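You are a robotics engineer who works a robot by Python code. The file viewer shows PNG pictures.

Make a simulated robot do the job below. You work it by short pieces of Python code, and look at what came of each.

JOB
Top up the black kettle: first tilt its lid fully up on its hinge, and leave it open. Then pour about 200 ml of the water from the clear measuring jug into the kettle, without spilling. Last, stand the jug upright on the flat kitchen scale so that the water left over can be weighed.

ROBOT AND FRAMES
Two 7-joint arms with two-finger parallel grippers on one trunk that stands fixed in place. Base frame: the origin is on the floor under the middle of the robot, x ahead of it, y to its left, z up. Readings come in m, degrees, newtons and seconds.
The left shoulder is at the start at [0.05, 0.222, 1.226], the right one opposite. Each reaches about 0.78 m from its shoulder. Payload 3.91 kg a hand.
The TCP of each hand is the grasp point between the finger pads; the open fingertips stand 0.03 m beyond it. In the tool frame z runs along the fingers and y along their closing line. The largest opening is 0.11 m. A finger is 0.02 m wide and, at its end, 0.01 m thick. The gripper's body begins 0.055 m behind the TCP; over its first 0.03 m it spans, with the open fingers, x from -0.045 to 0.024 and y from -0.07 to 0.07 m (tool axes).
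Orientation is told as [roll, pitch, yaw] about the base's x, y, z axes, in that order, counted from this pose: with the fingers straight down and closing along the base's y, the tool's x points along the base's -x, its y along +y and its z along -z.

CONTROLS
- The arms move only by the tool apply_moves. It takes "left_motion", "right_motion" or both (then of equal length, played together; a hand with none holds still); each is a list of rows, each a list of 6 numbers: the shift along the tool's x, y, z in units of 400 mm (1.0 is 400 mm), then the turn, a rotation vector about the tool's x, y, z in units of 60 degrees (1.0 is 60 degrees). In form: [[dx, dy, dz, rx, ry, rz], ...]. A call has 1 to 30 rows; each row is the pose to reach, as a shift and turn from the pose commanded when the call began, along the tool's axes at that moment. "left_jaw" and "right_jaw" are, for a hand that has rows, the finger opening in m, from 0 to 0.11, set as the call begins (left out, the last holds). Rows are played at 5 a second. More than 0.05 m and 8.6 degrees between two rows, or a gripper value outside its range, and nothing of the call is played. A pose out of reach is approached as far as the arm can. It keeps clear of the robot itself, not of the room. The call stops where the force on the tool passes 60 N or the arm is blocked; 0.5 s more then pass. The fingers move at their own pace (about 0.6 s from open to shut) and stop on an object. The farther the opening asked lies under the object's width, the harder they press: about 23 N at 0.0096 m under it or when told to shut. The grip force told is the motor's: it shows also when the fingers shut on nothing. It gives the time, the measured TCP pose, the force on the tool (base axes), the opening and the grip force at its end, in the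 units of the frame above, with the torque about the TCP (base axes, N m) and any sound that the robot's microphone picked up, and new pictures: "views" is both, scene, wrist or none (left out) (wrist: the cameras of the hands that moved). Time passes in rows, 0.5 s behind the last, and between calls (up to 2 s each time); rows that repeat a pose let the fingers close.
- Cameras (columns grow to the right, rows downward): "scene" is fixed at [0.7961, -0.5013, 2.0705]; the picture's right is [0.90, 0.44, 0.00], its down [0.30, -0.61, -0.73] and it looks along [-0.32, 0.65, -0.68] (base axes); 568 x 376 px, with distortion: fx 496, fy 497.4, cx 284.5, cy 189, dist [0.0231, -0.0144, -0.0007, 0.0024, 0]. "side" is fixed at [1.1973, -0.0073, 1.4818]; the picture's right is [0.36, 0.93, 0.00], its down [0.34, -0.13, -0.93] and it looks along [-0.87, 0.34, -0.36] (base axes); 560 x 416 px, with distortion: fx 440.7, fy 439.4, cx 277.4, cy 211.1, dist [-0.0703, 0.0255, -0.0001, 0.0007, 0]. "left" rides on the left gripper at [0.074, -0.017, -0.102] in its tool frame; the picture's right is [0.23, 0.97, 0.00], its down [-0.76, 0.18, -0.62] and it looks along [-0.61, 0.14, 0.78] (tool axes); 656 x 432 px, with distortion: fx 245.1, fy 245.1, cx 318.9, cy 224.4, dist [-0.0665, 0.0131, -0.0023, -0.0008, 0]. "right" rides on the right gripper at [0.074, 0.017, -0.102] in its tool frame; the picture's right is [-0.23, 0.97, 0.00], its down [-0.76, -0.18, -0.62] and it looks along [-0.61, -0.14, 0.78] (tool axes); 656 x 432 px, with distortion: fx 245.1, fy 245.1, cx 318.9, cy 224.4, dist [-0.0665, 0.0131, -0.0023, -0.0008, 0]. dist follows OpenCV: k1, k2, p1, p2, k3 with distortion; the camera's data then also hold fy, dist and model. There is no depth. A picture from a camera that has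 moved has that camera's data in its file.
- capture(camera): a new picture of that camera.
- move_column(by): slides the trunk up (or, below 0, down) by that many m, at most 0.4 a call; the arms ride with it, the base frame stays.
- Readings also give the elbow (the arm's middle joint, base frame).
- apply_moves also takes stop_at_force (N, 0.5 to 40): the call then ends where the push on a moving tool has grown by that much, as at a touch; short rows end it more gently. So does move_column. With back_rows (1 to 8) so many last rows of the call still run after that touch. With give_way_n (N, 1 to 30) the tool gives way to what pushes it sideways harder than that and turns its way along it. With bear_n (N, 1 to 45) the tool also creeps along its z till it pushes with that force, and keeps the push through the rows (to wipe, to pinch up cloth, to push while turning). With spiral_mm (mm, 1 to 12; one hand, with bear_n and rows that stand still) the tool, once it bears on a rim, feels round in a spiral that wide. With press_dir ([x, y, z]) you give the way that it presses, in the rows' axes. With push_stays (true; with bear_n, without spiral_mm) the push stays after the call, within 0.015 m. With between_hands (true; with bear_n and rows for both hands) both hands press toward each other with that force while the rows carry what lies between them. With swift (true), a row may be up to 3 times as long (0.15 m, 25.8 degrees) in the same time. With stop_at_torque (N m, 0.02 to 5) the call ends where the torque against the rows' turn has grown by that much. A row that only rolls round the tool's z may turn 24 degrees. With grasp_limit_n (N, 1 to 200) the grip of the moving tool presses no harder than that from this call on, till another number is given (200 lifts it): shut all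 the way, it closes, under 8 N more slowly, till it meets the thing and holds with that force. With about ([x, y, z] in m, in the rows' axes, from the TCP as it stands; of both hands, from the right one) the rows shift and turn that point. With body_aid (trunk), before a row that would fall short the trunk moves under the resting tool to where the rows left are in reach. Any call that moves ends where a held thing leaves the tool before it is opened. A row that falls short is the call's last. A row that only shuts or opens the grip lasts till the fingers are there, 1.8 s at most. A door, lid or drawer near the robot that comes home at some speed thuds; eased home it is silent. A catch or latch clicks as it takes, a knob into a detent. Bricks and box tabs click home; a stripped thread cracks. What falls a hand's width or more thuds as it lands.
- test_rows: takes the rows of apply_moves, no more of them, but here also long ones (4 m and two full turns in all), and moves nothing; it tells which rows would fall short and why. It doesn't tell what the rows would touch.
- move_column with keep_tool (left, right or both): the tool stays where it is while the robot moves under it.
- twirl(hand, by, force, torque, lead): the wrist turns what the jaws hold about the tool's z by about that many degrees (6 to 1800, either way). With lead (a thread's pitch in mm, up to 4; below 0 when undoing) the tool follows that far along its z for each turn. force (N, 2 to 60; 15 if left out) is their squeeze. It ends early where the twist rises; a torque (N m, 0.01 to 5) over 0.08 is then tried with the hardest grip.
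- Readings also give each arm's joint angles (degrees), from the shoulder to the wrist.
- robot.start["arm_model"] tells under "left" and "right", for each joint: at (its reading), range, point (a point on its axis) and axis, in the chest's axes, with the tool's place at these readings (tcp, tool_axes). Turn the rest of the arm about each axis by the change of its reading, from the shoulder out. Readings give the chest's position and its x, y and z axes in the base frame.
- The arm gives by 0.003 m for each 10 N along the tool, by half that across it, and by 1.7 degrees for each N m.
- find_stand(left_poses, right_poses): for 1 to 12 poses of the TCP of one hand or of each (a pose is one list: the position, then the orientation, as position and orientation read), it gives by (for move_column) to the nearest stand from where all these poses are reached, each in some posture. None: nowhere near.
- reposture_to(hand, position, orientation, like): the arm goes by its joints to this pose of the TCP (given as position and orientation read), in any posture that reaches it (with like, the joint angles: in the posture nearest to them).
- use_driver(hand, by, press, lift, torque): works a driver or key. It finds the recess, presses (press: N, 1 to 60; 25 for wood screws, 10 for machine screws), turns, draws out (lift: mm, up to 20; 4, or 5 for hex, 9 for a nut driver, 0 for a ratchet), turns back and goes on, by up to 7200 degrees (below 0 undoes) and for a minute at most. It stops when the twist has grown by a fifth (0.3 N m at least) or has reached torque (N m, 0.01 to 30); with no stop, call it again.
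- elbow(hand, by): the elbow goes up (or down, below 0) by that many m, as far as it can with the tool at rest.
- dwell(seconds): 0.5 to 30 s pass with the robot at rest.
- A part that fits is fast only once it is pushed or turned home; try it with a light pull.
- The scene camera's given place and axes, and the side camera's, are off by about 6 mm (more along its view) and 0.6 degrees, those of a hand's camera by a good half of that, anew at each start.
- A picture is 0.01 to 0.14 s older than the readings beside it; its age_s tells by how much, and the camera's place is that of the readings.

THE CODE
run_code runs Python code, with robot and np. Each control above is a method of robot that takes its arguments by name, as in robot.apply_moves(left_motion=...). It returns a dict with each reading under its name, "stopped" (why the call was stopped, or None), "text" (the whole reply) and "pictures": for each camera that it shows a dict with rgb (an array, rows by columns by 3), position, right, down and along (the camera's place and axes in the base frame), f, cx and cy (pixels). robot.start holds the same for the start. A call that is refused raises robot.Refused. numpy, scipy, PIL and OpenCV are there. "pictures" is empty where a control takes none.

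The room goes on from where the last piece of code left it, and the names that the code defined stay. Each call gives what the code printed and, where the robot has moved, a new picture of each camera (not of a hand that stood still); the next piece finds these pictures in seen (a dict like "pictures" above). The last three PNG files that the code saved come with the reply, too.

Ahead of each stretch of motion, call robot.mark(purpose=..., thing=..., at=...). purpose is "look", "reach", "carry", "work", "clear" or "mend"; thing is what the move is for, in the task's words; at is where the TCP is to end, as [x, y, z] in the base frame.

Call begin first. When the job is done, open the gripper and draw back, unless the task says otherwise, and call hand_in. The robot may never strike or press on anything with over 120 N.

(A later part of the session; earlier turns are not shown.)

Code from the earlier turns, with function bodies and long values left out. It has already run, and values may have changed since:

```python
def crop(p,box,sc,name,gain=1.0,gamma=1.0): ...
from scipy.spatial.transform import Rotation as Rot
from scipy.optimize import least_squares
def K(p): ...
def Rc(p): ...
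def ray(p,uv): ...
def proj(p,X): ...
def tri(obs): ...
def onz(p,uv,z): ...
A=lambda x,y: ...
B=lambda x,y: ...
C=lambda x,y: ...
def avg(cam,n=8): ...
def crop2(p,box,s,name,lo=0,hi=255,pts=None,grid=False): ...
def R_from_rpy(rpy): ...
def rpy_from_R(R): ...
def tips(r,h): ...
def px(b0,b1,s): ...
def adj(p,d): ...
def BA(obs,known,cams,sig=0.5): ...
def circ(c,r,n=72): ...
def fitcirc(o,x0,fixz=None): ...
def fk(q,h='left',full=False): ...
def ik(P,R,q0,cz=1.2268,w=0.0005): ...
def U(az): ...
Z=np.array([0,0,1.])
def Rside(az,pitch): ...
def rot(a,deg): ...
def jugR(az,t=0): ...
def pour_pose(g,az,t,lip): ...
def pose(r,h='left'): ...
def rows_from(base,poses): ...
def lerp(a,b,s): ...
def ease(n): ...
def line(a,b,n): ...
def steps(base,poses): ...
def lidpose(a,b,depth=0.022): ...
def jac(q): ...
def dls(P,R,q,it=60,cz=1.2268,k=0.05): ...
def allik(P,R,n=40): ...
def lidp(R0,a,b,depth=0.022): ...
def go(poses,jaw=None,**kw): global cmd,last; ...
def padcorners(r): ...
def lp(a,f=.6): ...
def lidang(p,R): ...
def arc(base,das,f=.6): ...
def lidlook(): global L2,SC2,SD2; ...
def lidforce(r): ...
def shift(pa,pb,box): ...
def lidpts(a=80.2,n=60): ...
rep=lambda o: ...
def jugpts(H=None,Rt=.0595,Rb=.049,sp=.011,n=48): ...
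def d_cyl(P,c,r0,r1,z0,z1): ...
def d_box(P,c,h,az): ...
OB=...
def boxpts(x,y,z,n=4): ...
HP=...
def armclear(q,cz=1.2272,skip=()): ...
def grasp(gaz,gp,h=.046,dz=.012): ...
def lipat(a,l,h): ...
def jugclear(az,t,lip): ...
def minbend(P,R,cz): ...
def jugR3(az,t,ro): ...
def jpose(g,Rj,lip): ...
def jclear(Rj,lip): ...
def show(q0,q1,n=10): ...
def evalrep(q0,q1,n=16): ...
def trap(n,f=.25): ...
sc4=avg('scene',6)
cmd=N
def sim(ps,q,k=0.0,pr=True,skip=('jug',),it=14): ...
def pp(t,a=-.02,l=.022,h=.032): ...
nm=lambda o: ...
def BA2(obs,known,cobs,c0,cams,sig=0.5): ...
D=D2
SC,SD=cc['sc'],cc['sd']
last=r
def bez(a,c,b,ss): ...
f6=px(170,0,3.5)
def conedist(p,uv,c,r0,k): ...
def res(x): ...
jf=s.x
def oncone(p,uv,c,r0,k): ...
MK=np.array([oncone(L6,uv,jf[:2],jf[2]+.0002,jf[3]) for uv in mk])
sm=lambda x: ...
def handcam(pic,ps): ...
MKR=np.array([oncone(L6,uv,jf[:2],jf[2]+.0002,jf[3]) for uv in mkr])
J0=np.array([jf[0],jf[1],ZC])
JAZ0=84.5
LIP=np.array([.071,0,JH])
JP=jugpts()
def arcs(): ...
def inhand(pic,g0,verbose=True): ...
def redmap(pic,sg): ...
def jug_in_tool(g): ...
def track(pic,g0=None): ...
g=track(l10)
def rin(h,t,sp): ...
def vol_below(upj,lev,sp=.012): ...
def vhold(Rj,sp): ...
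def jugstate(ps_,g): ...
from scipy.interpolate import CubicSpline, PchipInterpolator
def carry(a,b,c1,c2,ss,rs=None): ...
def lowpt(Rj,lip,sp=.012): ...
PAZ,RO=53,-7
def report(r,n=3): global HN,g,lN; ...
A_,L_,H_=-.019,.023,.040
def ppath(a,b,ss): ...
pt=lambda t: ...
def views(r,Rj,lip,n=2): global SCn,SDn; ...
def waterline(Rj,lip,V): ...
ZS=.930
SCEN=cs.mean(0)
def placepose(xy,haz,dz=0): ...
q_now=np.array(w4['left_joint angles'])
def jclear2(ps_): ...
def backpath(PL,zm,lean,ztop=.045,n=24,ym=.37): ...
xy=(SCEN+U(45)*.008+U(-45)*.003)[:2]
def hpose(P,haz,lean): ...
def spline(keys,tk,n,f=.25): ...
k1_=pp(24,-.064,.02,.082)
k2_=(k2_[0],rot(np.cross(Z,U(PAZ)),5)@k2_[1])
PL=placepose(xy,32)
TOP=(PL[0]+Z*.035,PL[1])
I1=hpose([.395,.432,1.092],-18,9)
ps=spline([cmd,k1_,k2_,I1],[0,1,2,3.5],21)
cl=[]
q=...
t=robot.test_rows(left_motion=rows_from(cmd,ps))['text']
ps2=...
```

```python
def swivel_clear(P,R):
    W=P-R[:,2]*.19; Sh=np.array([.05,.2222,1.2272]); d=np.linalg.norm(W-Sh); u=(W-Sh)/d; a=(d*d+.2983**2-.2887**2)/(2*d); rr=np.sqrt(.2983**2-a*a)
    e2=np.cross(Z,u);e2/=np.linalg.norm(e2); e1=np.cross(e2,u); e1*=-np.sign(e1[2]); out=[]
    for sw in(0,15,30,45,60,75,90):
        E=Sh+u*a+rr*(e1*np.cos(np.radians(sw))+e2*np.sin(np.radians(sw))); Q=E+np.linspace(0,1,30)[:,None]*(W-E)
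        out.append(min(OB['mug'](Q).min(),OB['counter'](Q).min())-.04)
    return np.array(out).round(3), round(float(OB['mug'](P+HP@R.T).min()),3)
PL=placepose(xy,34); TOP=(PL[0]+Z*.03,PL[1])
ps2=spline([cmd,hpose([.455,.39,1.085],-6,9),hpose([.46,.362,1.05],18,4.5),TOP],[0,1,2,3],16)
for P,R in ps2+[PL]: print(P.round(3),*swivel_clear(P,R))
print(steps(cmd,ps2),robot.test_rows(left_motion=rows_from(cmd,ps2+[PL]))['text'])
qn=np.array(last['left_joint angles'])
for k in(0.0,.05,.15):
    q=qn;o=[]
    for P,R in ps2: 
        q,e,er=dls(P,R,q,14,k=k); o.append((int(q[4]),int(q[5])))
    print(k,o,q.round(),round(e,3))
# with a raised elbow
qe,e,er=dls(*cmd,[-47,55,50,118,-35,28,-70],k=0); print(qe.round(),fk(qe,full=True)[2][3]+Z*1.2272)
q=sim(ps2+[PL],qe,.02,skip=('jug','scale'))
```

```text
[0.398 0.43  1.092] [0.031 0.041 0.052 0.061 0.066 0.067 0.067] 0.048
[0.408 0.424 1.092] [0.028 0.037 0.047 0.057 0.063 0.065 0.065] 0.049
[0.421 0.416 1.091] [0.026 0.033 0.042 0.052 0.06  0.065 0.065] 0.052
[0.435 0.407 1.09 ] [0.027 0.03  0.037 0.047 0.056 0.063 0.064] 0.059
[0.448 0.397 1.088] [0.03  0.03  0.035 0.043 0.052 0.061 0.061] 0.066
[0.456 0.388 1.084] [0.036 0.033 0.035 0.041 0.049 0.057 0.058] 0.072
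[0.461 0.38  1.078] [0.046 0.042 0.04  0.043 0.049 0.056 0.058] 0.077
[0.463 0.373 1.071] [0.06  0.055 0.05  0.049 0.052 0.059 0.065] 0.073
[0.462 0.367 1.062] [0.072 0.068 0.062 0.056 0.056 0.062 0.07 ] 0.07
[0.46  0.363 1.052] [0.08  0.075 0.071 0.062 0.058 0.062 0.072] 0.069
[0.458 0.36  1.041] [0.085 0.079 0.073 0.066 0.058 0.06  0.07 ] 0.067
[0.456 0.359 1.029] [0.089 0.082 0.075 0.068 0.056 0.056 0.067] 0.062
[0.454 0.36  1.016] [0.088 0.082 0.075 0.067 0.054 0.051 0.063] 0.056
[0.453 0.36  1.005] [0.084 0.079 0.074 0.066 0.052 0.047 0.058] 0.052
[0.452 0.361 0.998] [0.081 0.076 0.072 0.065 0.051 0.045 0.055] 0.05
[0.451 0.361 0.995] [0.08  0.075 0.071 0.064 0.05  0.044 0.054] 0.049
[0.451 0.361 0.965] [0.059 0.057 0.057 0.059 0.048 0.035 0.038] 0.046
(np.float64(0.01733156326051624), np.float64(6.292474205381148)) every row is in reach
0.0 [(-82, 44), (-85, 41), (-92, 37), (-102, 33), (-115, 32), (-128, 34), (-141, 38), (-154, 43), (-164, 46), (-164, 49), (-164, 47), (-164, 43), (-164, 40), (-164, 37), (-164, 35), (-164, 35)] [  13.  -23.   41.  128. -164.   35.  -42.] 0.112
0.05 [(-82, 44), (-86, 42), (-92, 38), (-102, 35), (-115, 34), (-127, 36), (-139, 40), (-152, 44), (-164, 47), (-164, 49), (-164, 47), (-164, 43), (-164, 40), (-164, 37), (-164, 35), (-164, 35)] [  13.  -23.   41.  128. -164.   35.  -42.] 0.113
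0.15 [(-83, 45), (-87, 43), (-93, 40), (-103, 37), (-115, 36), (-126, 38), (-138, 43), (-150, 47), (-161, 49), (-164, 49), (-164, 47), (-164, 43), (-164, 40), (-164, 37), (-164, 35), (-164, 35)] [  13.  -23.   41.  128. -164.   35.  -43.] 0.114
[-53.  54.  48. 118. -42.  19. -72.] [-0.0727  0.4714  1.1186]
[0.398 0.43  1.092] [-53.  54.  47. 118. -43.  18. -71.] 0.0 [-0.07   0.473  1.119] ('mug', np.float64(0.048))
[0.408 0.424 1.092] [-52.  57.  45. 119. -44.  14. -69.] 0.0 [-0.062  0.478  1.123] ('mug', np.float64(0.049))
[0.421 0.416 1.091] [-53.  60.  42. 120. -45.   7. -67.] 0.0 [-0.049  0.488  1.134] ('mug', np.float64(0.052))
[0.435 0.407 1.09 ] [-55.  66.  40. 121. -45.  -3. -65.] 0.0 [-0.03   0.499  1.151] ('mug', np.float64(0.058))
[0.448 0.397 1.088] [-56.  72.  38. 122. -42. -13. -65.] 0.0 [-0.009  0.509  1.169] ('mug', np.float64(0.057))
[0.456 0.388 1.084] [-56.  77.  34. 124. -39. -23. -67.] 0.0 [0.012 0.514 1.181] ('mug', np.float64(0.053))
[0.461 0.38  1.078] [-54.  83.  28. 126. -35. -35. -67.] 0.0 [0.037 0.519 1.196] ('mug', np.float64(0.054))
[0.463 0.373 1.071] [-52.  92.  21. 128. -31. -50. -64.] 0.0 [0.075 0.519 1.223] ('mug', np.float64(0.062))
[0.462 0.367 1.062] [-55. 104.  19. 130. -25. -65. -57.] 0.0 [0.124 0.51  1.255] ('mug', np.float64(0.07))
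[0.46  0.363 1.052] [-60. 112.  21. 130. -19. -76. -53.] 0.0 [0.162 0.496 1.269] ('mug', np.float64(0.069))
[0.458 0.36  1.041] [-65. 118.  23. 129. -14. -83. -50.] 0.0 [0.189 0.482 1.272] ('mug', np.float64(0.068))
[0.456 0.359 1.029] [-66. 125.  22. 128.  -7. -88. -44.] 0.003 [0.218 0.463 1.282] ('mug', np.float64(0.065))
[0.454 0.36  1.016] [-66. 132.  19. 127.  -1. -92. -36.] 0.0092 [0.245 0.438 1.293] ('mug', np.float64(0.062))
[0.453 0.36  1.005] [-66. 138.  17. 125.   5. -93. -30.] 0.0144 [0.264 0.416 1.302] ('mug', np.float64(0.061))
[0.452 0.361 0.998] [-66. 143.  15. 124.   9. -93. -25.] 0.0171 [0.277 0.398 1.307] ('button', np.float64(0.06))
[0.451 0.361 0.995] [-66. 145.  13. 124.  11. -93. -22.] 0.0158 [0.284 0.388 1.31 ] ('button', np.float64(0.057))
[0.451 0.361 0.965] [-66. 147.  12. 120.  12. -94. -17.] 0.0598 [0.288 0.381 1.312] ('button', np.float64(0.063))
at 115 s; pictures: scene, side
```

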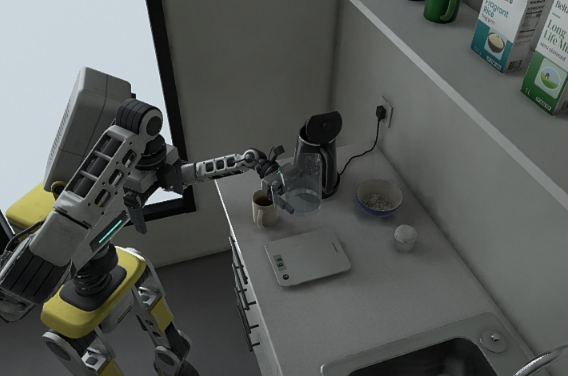

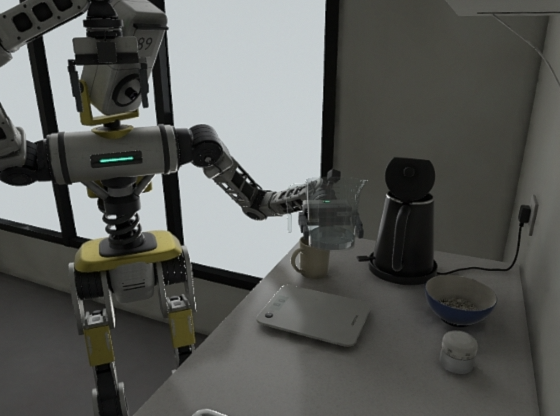

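```python
def T(ps_): return robot.test_rows(left_motion=rows_from(cmd,ps_))['text'].replace('left hand would fall short: ','')[:135]
for i in(2,4,6,8,10,16):
    P,R=ps2[i-1]
    for sg in(1,-1):
        t=T(ps2[:i]+[(P,R@rot(Z,sg*25*k)) for k in range(1,14)])
        import re
        m=re.search(r'\(row (\d+): (.*)',t); print(i,sg,(int(m.group(1))-i)*25 if m else None,m.group(2)[:70] if m else t)
for n in(10,16,24):
    for zc,lean in[(1.085,9),(1.085,0),(1.10,5),(1.12,0)]:
        print(n,zc,lean,T(spline([cmd,hpose([.455,.39,zc],-6,lean),hpose([.46,.362,1.05],18,lean/2),TOP],[0,1,2,3],n)+[PL]))
```

```text
2 1 150 joint 7 at its end (1 is at the shoulder); short by 0.001 m and 20.0 d
2 -1 200 joint 7 at its end (1 is at the shoulder); short by 0.0 m and 30.0 deg
4 1 None every row is in reach
4 -1 None every row is in reach
6 1 None every row is in reach
6 -1 None every row is in reach
8 1 200 the arm would meet the robot's body; short by 0.0 m and 113.0 degrees;
8 -1 None every row is in reach
10 1 175 joint 2, 7 at its end (1 is at the shoulder); short by 0.002 m and 20.
10 -1 175 joint 2, 7 at its end (1 is at the shoulder); short by 0.001 m and 30.
16 1 150 joint 3, 7 at its end (1 is at the shoulder); short by 0.002 m and 21.
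16 -1 175 joint 7 at its end (1 is at the shoulder); short by 0.0 m and 100.0 de
10 1.085 9 every row is in reach
10 1.085 0 row 6, 7, 8, 9, 10, 11 (row 6: joint 5 at its end (1 is at the shoulder); short by 0.007 m and 4.0 degrees; another posture of the arm 
10 1.1 5 row 10, 11 (row 10: joint 1, 2 at its end (1 is at the shoulder); short by 0.004 m and 1.0 degrees; another posture of the arm reaches 
10 1.12 0 row 6, 7, 8, 9, 10, 11 (row 6: joint 5 at its end (1 is at the shoulder); short by 0.014 m and 4.0 degrees; another posture of the arm 
16 1.085 9 every row is in reach
16 1.085 0 row 10, 11, 12, 13, 14, 15, 16, 17 (row 10: joint 5 at its end (1 is at the shoulder); short by 0.012 m and 6.0 degrees; another postur
16 1.1 5 row 16, 17 (row 16: joint 1, 2 at its end (1 is at the shoulder); short by 0.003 m and 1.0 degrees; another posture of the arm reaches 
16 1.12 0 row 9, 10, 11, 12, 13, 14, 15, 16, 17 (row 9: joint 5 at its end (1 is at the shoulder); short by 0.006 m and 2.0 degrees; another post
24 1.085 9 every row is in reach
24 1.085 0 row 14, 15, 16, 17, 18, 19, 20, 21, 22, 23, 24, 25 (row 14: joint 5 at its end (1 is at the shoulder); short by 0.004 m and 2.0 degrees
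24 1.1 5 row 24, 25 (row 24: joint 1, 2 at its end (1 is at the shoulder); short by 0.003 m and 0.0 degrees; another posture of the arm reaches 
24 1.12 0 row 14, 15, 16, 17, 18, 19, 20, 21, 22, 23, 24, 25 (row 14: joint 5 at its end (1 is at the shoulder); short by 0.009 m and 3.0 degrees
at 115 s; pictures: scene, side
```

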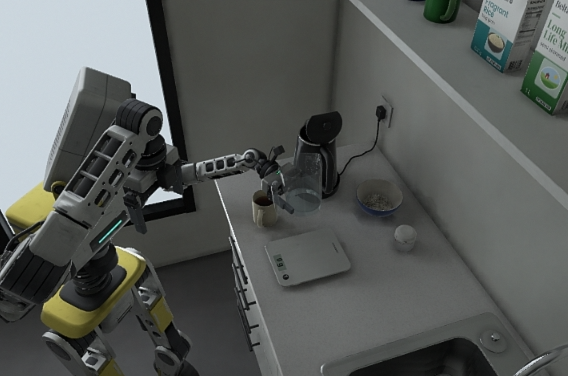

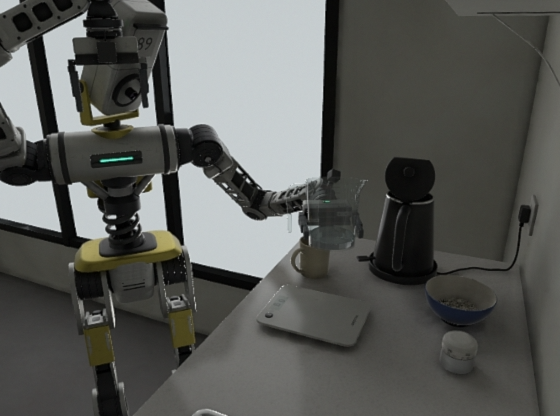

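```python
for haz in(26,34):
  for zc,lean,zl in[(1.085,9,.5),(1.078,12,.5),(1.08,16,.6),(1.08,16,1.),(1.075,12,1.)]:
    PLx=placepose(xy,haz); TOPx=(PLx[0]+Z*.03,PLx[1])
    p_=spline([cmd,hpose([.455,.39,zc],-6,lean),hpose([.46,.362,1.05],haz*.53,lean*zl),TOPx],[0,1,2,3],16)
    ext=[(PLx[0]-Z*d,PLx[1]) for d in(0,.02,.04,.07)]; ret=[PLx]+[(PLx[0]-U(haz)*d+Z*u,PLx[1]) for d,u in((.03,0),(.06,.01),(.10,.06))]
    print(haz,zc,lean,zl,min(swivel_clear(*x)[0].min() for x in p_+[PLx]),'|',T(p_+ext)[:80],'|',T(p_+ret)[:80])
```

```text
26 1.085 9 0.5 0.027 | every row is in reach | row 20 (row 20: joint 4 at its end (1 is at the shoulder); short by 0.01 m and 0
26 1.078 12 0.5 0.02 | every row is in reach | row 20 (row 20: joint 4 at its end (1 is at the shoulder); short by 0.01 m and 0
26 1.08 16 0.6 0.015 | every row is in reach | row 20 (row 20: joint 4 at its end (1 is at the shoulder); short by 0.01 m and 0
26 1.08 16 1.0 0.015 | every row is in reach | row 20 (row 20: joint 4 at its end (1 is at the shoulder); short by 0.01 m and 0
26 1.075 12 1.0 0.019 | every row is in reach | row 20 (row 20: joint 4 at its end (1 is at the shoulder); short by 0.01 m and 0
34 1.085 9 0.5 0.026 | every row is in reach | every row is in reach
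34 1.078 12 0.5 0.019 | every row is in reach | every row is in reach
34 1.08 16 0.6 0.014 | every row is in reach | every row is in reach
34 1.08 16 1.0 0.015 | every row is in reach | every row is in reach
34 1.075 12 1.0 0.018 | every row is in reach | every row is in reach
at 115 s; pictures: scene, side
```

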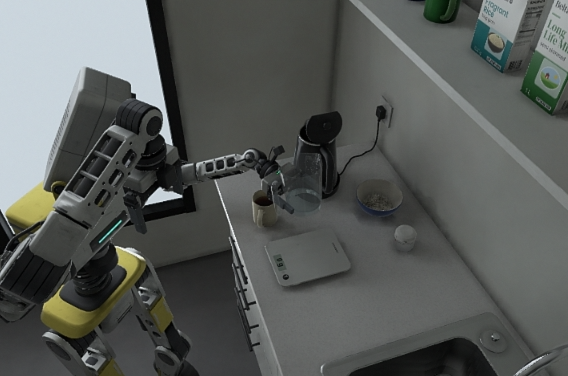

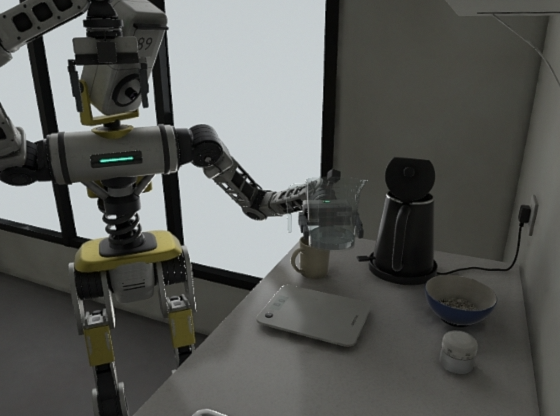

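```python
PL=placepose(xy,34); TOP=(PL[0]+Z*.025,PL[1])
ps2=spline([cmd,hpose([.455,.39,1.083],-6,11),hpose([.46,.362,1.05],18,6),TOP],[0,1,2,3],22)
t=T(ps2+[PL,(PL[0]-Z*.04,PL[1])]);print(t,min(swivel_clear(*x)[0].min() for x in ps2))
if t.startswith('every'):
    r=go(ps2+[ps2[-1]]*2); print(r['left_elbow'],r['chest position']); Rj,lip=report(r,3); print('base',lip-Rj@LIP,Rj[:,2])
    SDn=adj(avg('side',3),D['side']); SCn=adj(avg('scene',3),D['scene'])
    crop2(SDn,(230,200,400,360),6,'a.png',0,150,pts=[circ([*xy,ZS],.048,36)]); crop2(SCn,(230,170,370,300),7,'b.png',0,150,pts=[circ([*xy,ZS],.048,36)])
```

```text
every row is in reach 0.023
t 121.2 stop None pos [0.4512 0.3611 0.99  ] err mm [ 0.  -0.1 -0.1] deg [-0.1  0.2 -0.5] F [0.2, 0.2, -2.8] T [-0.03, 0.02, 0.01] open 0.1083 23.2 q [2.0, 49.5, -27.5, 123.4, -29.5, -77.8, -98.8]
{'left_mean force': [-0.02, -0.27, -2.89], 'right_mean force': [0.02, 0.01, -0.19], "left joints allow a turn about the tool's z of": [90.0, -160.0]}
[0.0755, 0.444, 1.0273] [-0.0005, 0.0004, 1.2268]
rms 0.086 lip shift mm [ 0.3 -0.1 -1. ] grip shift [ 0.6 -0.   0.3] turn [-0.06  0.76 -0.02]
tilt 0.07 az 90.4 lip a,l,h [-0.1123 -0.2448 -0.0198] {'lid': 0.1986, 'kettle': 0.208, 'mug': 0.1196, 'switch': 0.1926} holds 1251 1244
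base [0.4636 0.3681 0.9551] [-0.      0.0012  1.    ]
at 121 s; pictures: scene, left, side, a.png, b.png
```

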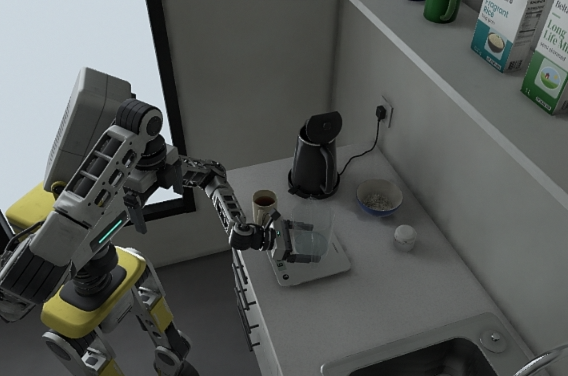

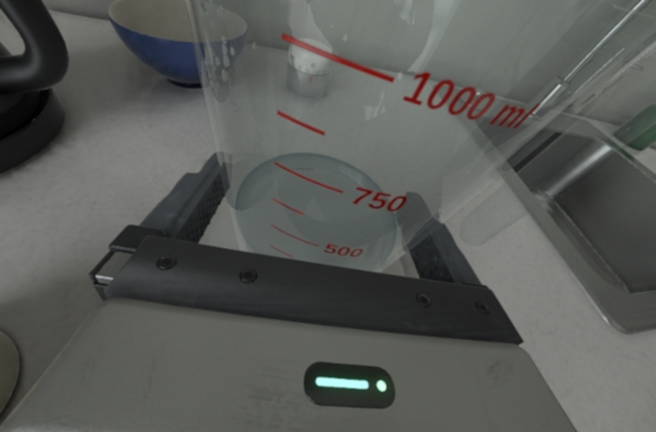

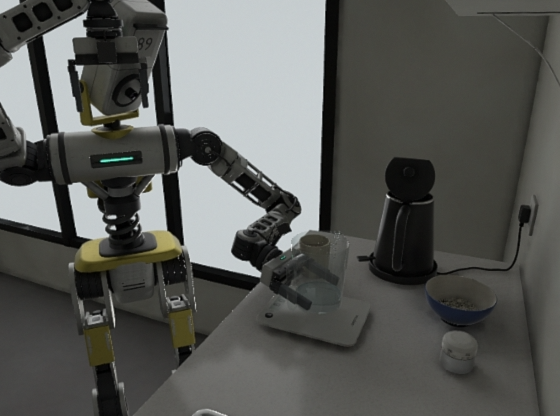

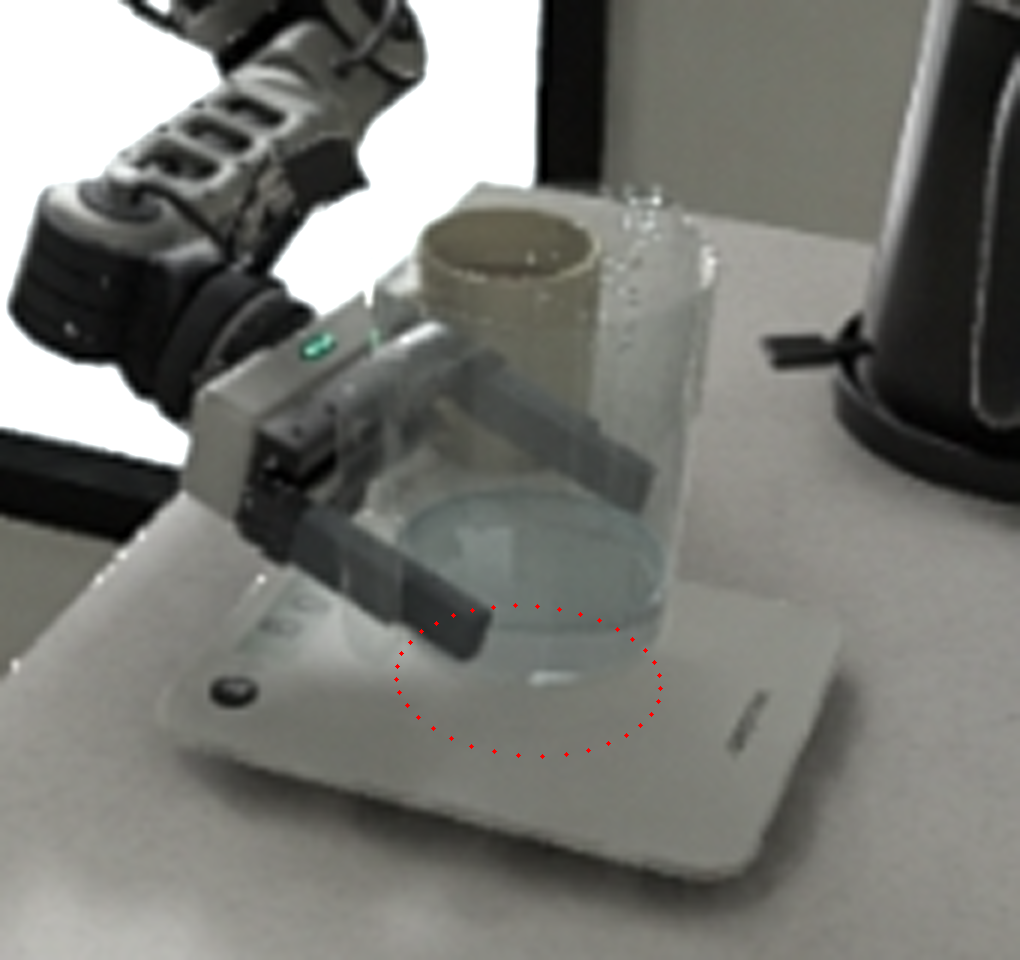

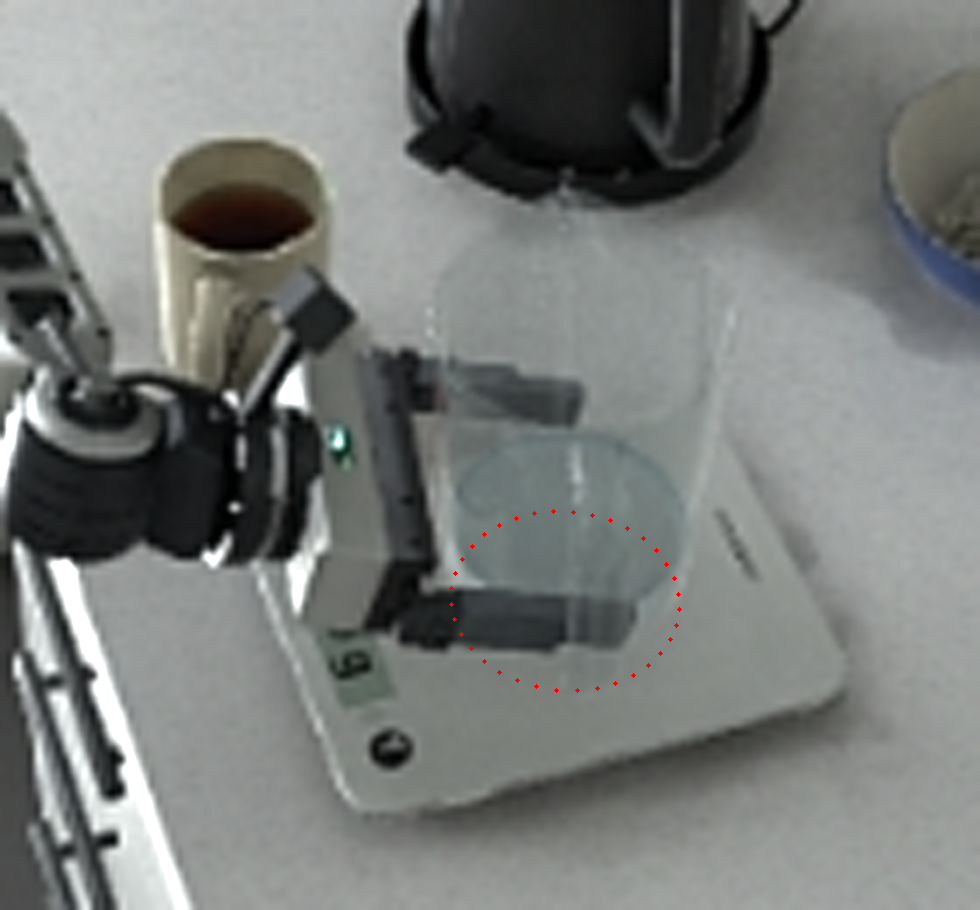

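```python
p0,R0=cmd
ds=np.r_[.002,.006,.011,.0155,.019,.021,np.arange(.022,.0301,.001)]
r=go([(p0-Z*d,R0) for d in ds],stop_at_force=3)
w=robot.dwell(seconds=1); print(w['left_mean force'],w['left_position'],w['left_elbow']); Rj,lip=report(w,2); print('base',lip-Rj@LIP,Rj[:,2])
SCn=adj(avg('scene',3),D['scene']); crop2(SCn,(230,170,370,300),7,'b.png',0,150,pts=[circ([*xy,ZS],.048,36)])
```

```text
t 124.9 stop stopped in row 15 (left hand): the force on the tool changed by as much as was asked; the commanded pose now lies on the row's line, as far along as the tool got pos [0.4506 0.3608 0.9626] err mm [-0.6 -0.4  2.5] deg [ 0.1 -0.1 -0. ] F [0.0, 0.5, 0.4] T [-0.02, 0.01, 0.03] open 0.1083 22.4 q [1.0, 47.5, -29.5, 118.9, -33.8, -75.3, -95.4]
{"left joints allow a turn about the tool's z of": [100.0, -160.0], 'stopped in row 15 (left hand)': "the force on the tool changed by as much as was asked; the commanded pose now lies on the row's line, as far along as the tool got"}
[0.35, -0.18, -0.41] [0.4506, 0.3608, 0.9626] [0.0692, 0.4352, 1.0224]
rms 0.086 lip shift mm [ 0.3 -0.1 -0.7] grip shift [ 0.5 -0.   0.3] turn [-0.06  0.57 -0.01]
tilt 0.08 az -167.6 lip a,l,h [-0.1138 -0.2444 -0.0472] {'lid': 0.206, 'kettle': 0.2059, 'mug': 0.1169, 'switch': 0.1904} holds 1251 1244
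base [0.4629 0.3679 0.9277] [-0.0013 -0.0003  1.    ]
at 126 s; pictures: scene, left, side, b.png
```

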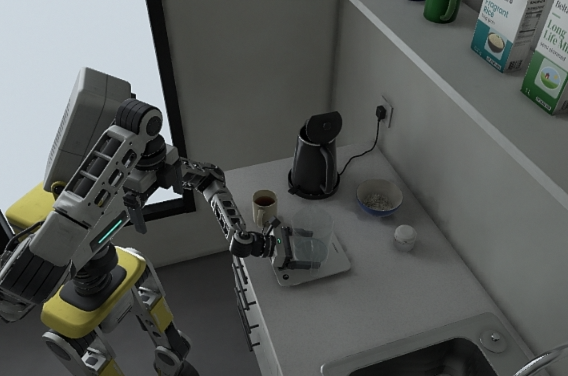

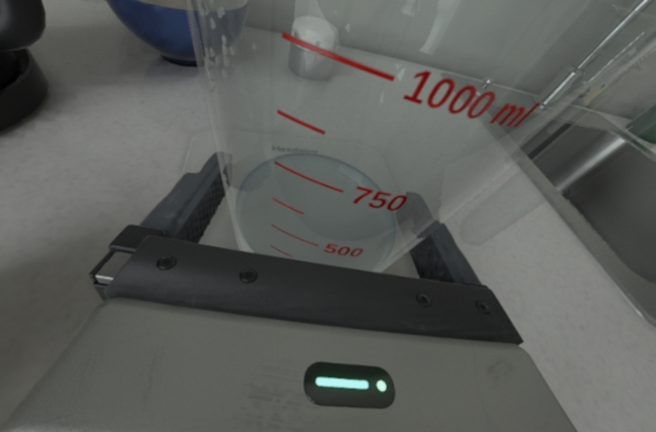

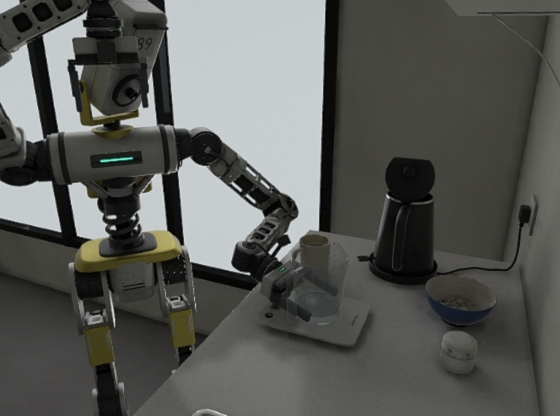

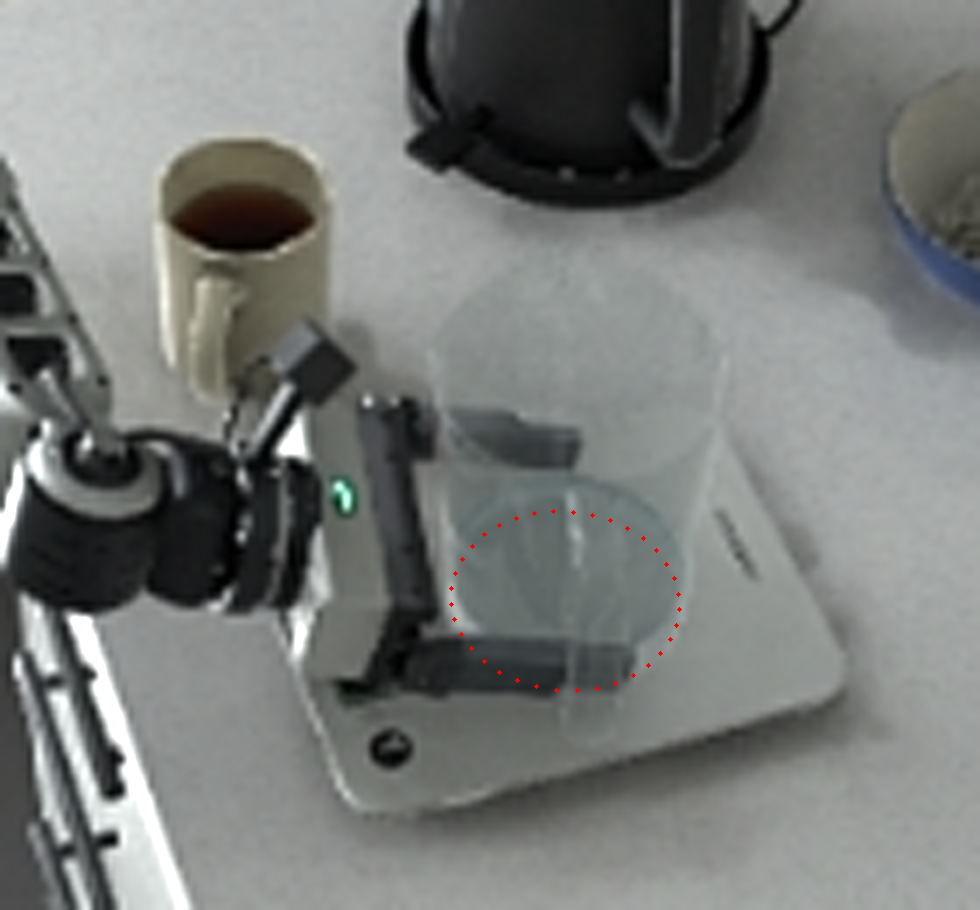

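```python
p0,R0=cmd; bk=-R0[:,2]*[1,1,0]; bk/=np.linalg.norm(bk)
END=p0+bk*.10+Z*.05
robot.mark(purpose='clear',thing='clear measuring jug',at=list(map(float,END)))
ds=[0,0,0,.001,.003,.006,.0095,.013,.017,.022,.028,.036,.045,.053,.058,.06]
ps=[(p0+bk*d,R0) for d in ds]; print(T(ps+[(END,R0)]),swivel_clear(*ps[-1]))
r=go(ps,jaw=0.11); print(r['left_elbow'])
lN=avg('left',4); HN=handcam(lN,pose(r))
SCn=adj(avg('scene',4),D['scene']); crop2(SCn,(230,170,370,300),7,'b.png',0,150,pts=[circ([*xy,ZS],.048,36)])
crop2(HN,(170,0,500,280),3.5,'a.png',20,150)
```

```text
every row is in reach (array([0.08 , 0.08 , 0.08 , 0.08 , 0.08 , 0.058, 0.052]), 0.039)
t 129.6 stop None pos [0.4008 0.3275 0.9613] err mm [-0.1  0.2 -1.3] deg [-0. -0.  0.] F [0.4, 0.0, -1.0] T [0.0, 0.02, -0.02] open 0.1101 0.1 q [-5.6, 46.2, -32.7, 127.7, -41.2, -82.6, -94.8]
{"left joints allow a turn about the tool's z of": [90.0, -180.0]}
[0.0464, 0.4301, 1.0126]
at 130 s; pictures: scene, left, side, b.png, a.png
```

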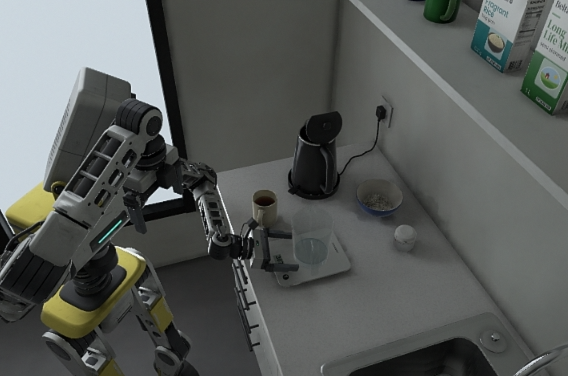

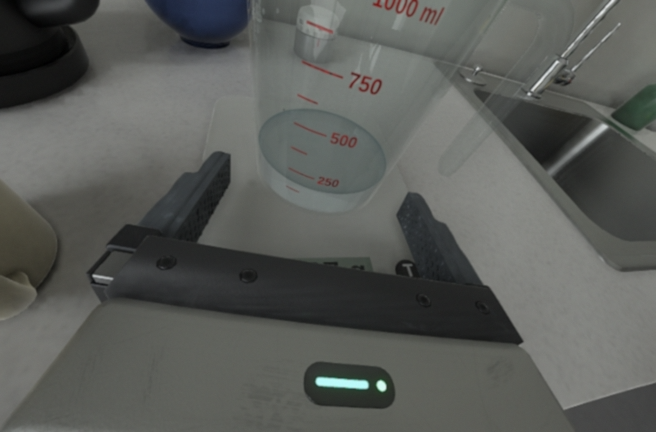

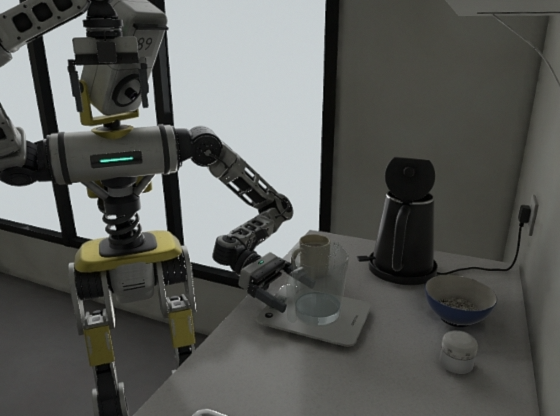

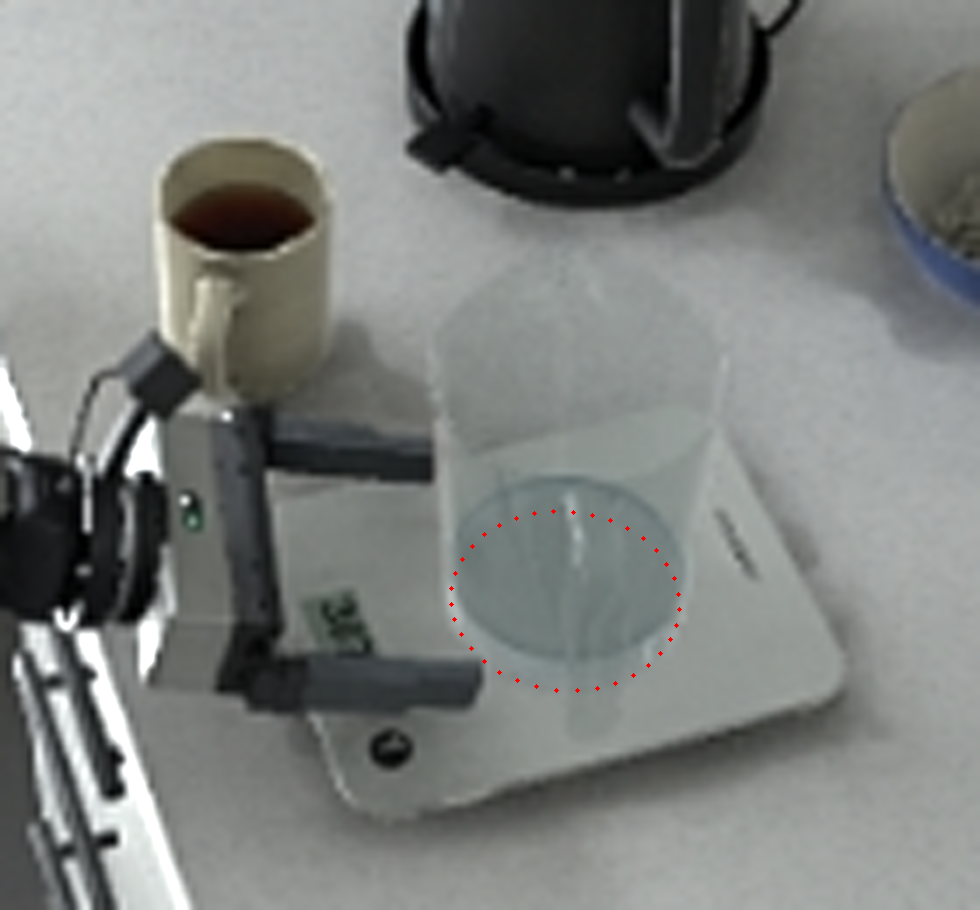

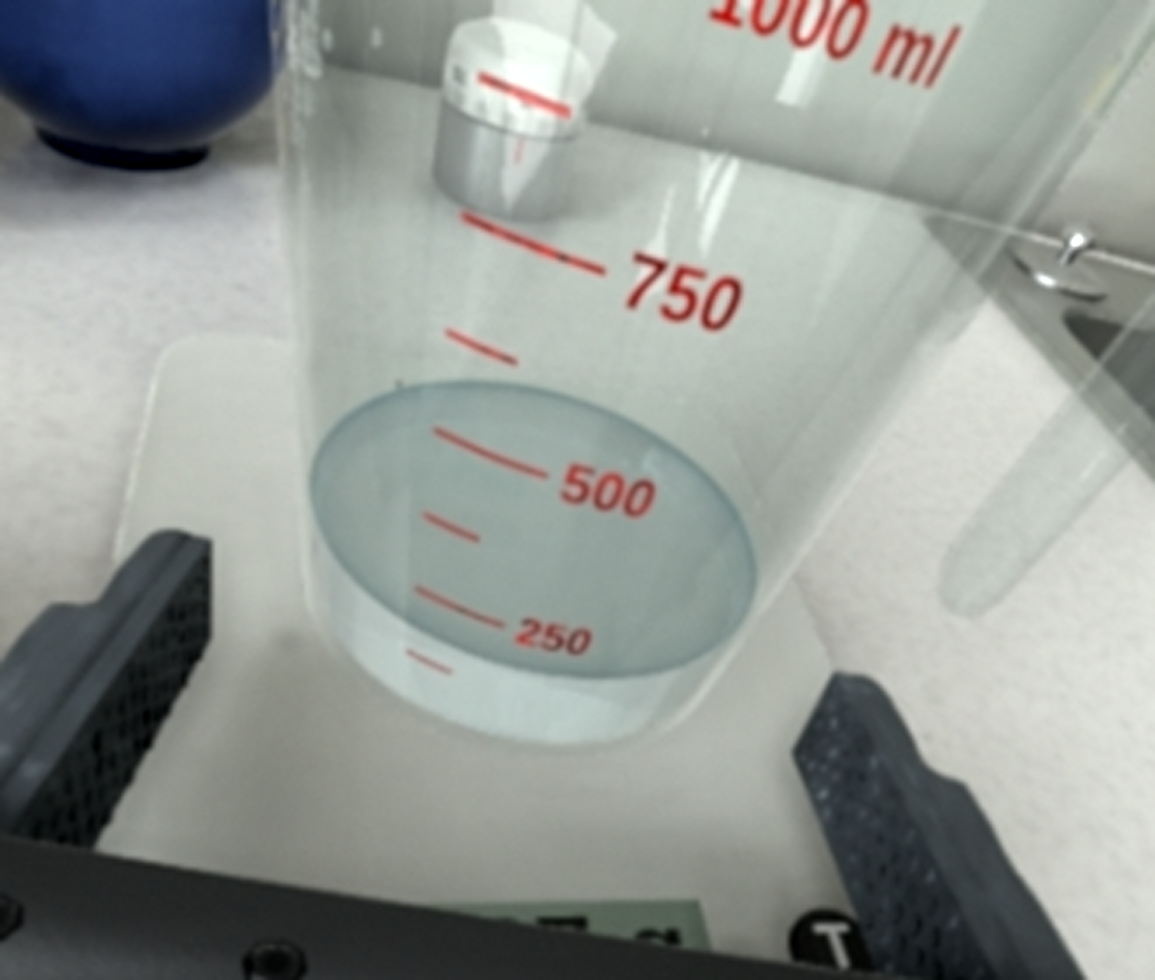

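```python
uvf={1:(480,77),2:(464,215),3:(448,332),4:(435,430),5:(425,515),6:(416,589),7:(408,652),9:(569,114),10:(603,271),11:(515,362),12:(546,476),13:(478,539),14:(503,625),15:(451,672)}
idx=list(uvf);UV=np.array([f6(*uvf[i]) for i in idx]); MJ0=(np.vstack([MK,MKR])-J0)@jugR(JAZ0)
s=least_squares(lambda x:(proj(HN,x[:3]+MJ0[idx]@jugR(x[3]).T)-UV).ravel(),[.463,.368,.927,121]);print(s.x,np.abs(s.fun).max())
wf=[f6(*q) for q in[(310,480),(345,415),(470,380),(600,405),(700,465),(757,570),(720,652),(610,678),(500,662),(420,627),(345,560)]]
s3=least_squares(lambda x:[np.linalg.norm(onz(HN,uv,s.x[2]+x[0])[:2]-s.x[:2])-x[1] for uv in wf],[.026,.049]); h1=s3.x[0];h0=jf[4]-.909
print(s3.x,(s3.fun*1000).round(1)); fV=np.poly1d(np.polyfit(MJ0[:8,2],np.arange(1000,0,-125),2)); print('by marks',fV(h0),fV(h1),fV(h0)-fV(h1))
END=cmd[0]+bk*.055+U(-56)*.02+Z*.05
ps=line(cmd,(END,cmd[1]),9); t=T(ps); print(t,[ (swivel_clear(*x)[0].min(),swivel_clear(*x)[1]) for x in ps[::4]])
if t.startswith('every'):
    robot.mark(purpose='clear',thing='clear measuring jug',at=list(map(float,END)))
    r=go(ps)
lN=avg('left',3); SCn=adj(avg('scene',8),D['scene']); SDn=adj(avg('side',6),D['side'])
crop2(SCn,(210,95,430,300),5,'a.png',0,150,pts=[lidpts()])
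crop2(SDn,(240,140,520,370),4,'b.png',0,150,pts=[lidpts()])
for nm_,box in [('switch',(286,184,301,197)),('handle',(318,150,336,190)),('mug',(252,189,278,203)),('bowl',(355,178,405,218)),('scale',(335,255,355,278))]: print(nm_,shift(SC,SCn,box))
print('lid',shift(sc4,SCn,(303,108,345,142)))
```

```text
[  0.4628   0.3684   0.9269 121.7212] 0.42491215515320846
[0.0263 0.0481] [-0.5 -0.6 -0.5  0.2  0.5  0.3  1.7  0.5  0.1 -0.3 -1.4]
by marks 355.2120108461225 155.51203754021012 199.69997330591238
every row is in reach [(np.float64(0.053), 0.04), (np.float64(0.06), 0.051), (np.float64(0.057), 0.063)]
t 131.6 stop None pos [0.3671 0.2797 1.0131] err mm [ 0.7 -0.2  0.5] deg [0. 0. 0.] F [0.4, 0.6, -0.7] T [0.0, 0.01, -0.02] open 0.1101 0.1 q [-3.3, 40.1, -37.9, 140.0, -46.5, -94.9, -106.8]
{"left joints allow a turn about the tool's z of": [90.0, -170.0]}
switch [0.14 0.15 1.02]
handle [0.18 0.2  1.02]
mug [-0.04  0.06  1.04]
bowl [ 0.04 -0.02  1.01]
scale [-0.12  0.04  1.04]
lid [ 0.12 -0.09  0.99]
at 132 s; pictures: scene, left, side, a.png, b.png
```

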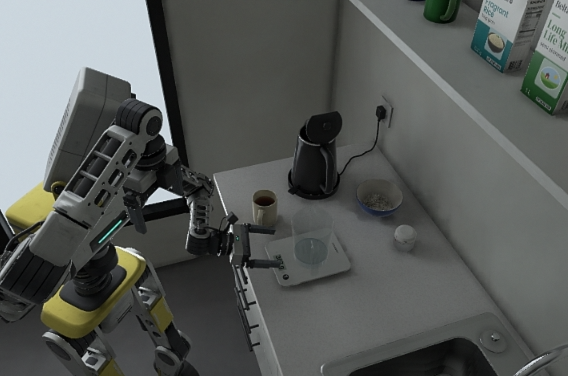

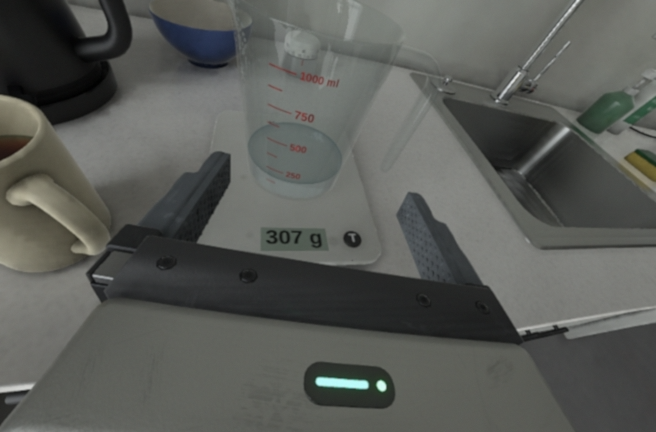

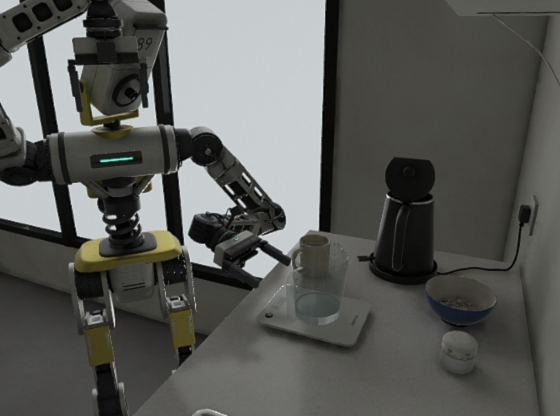

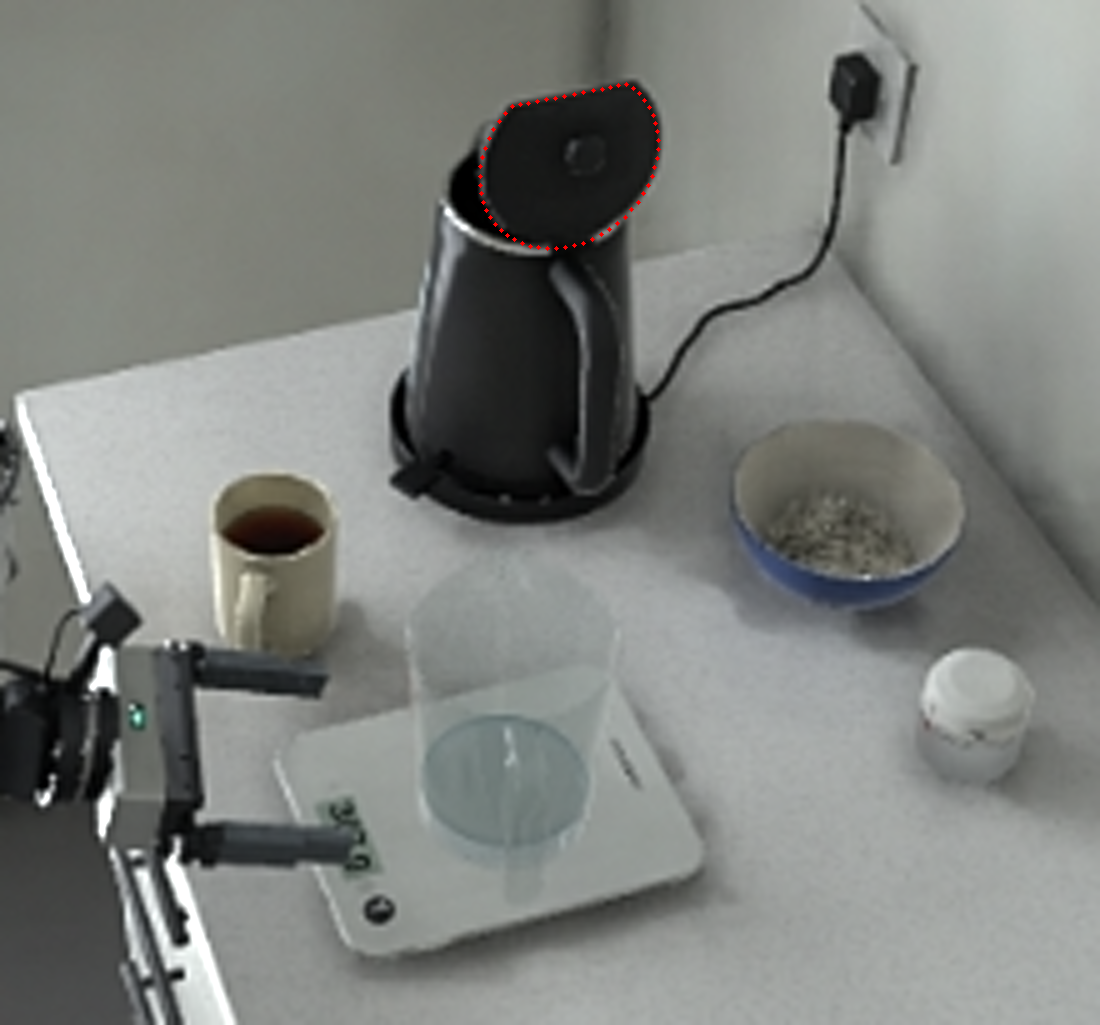

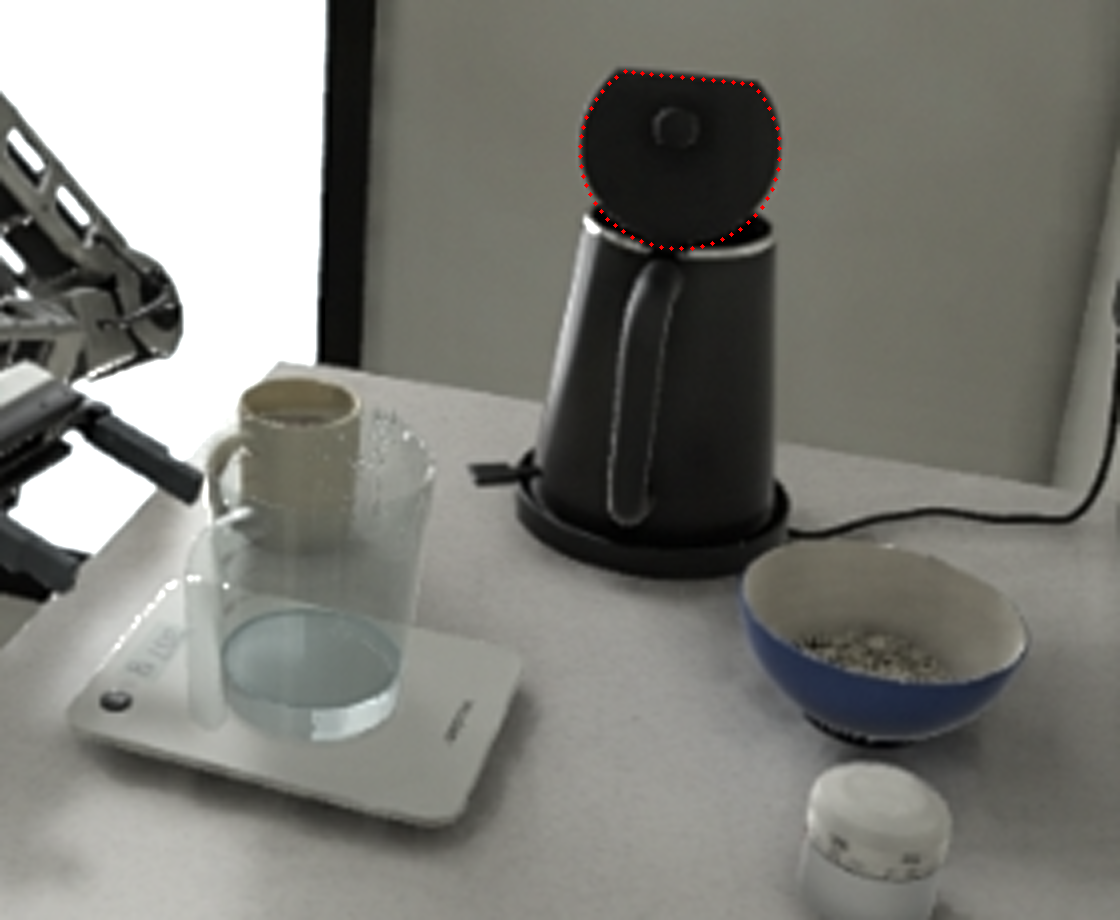

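Request:
hand_in()

```text
Handed in.
```

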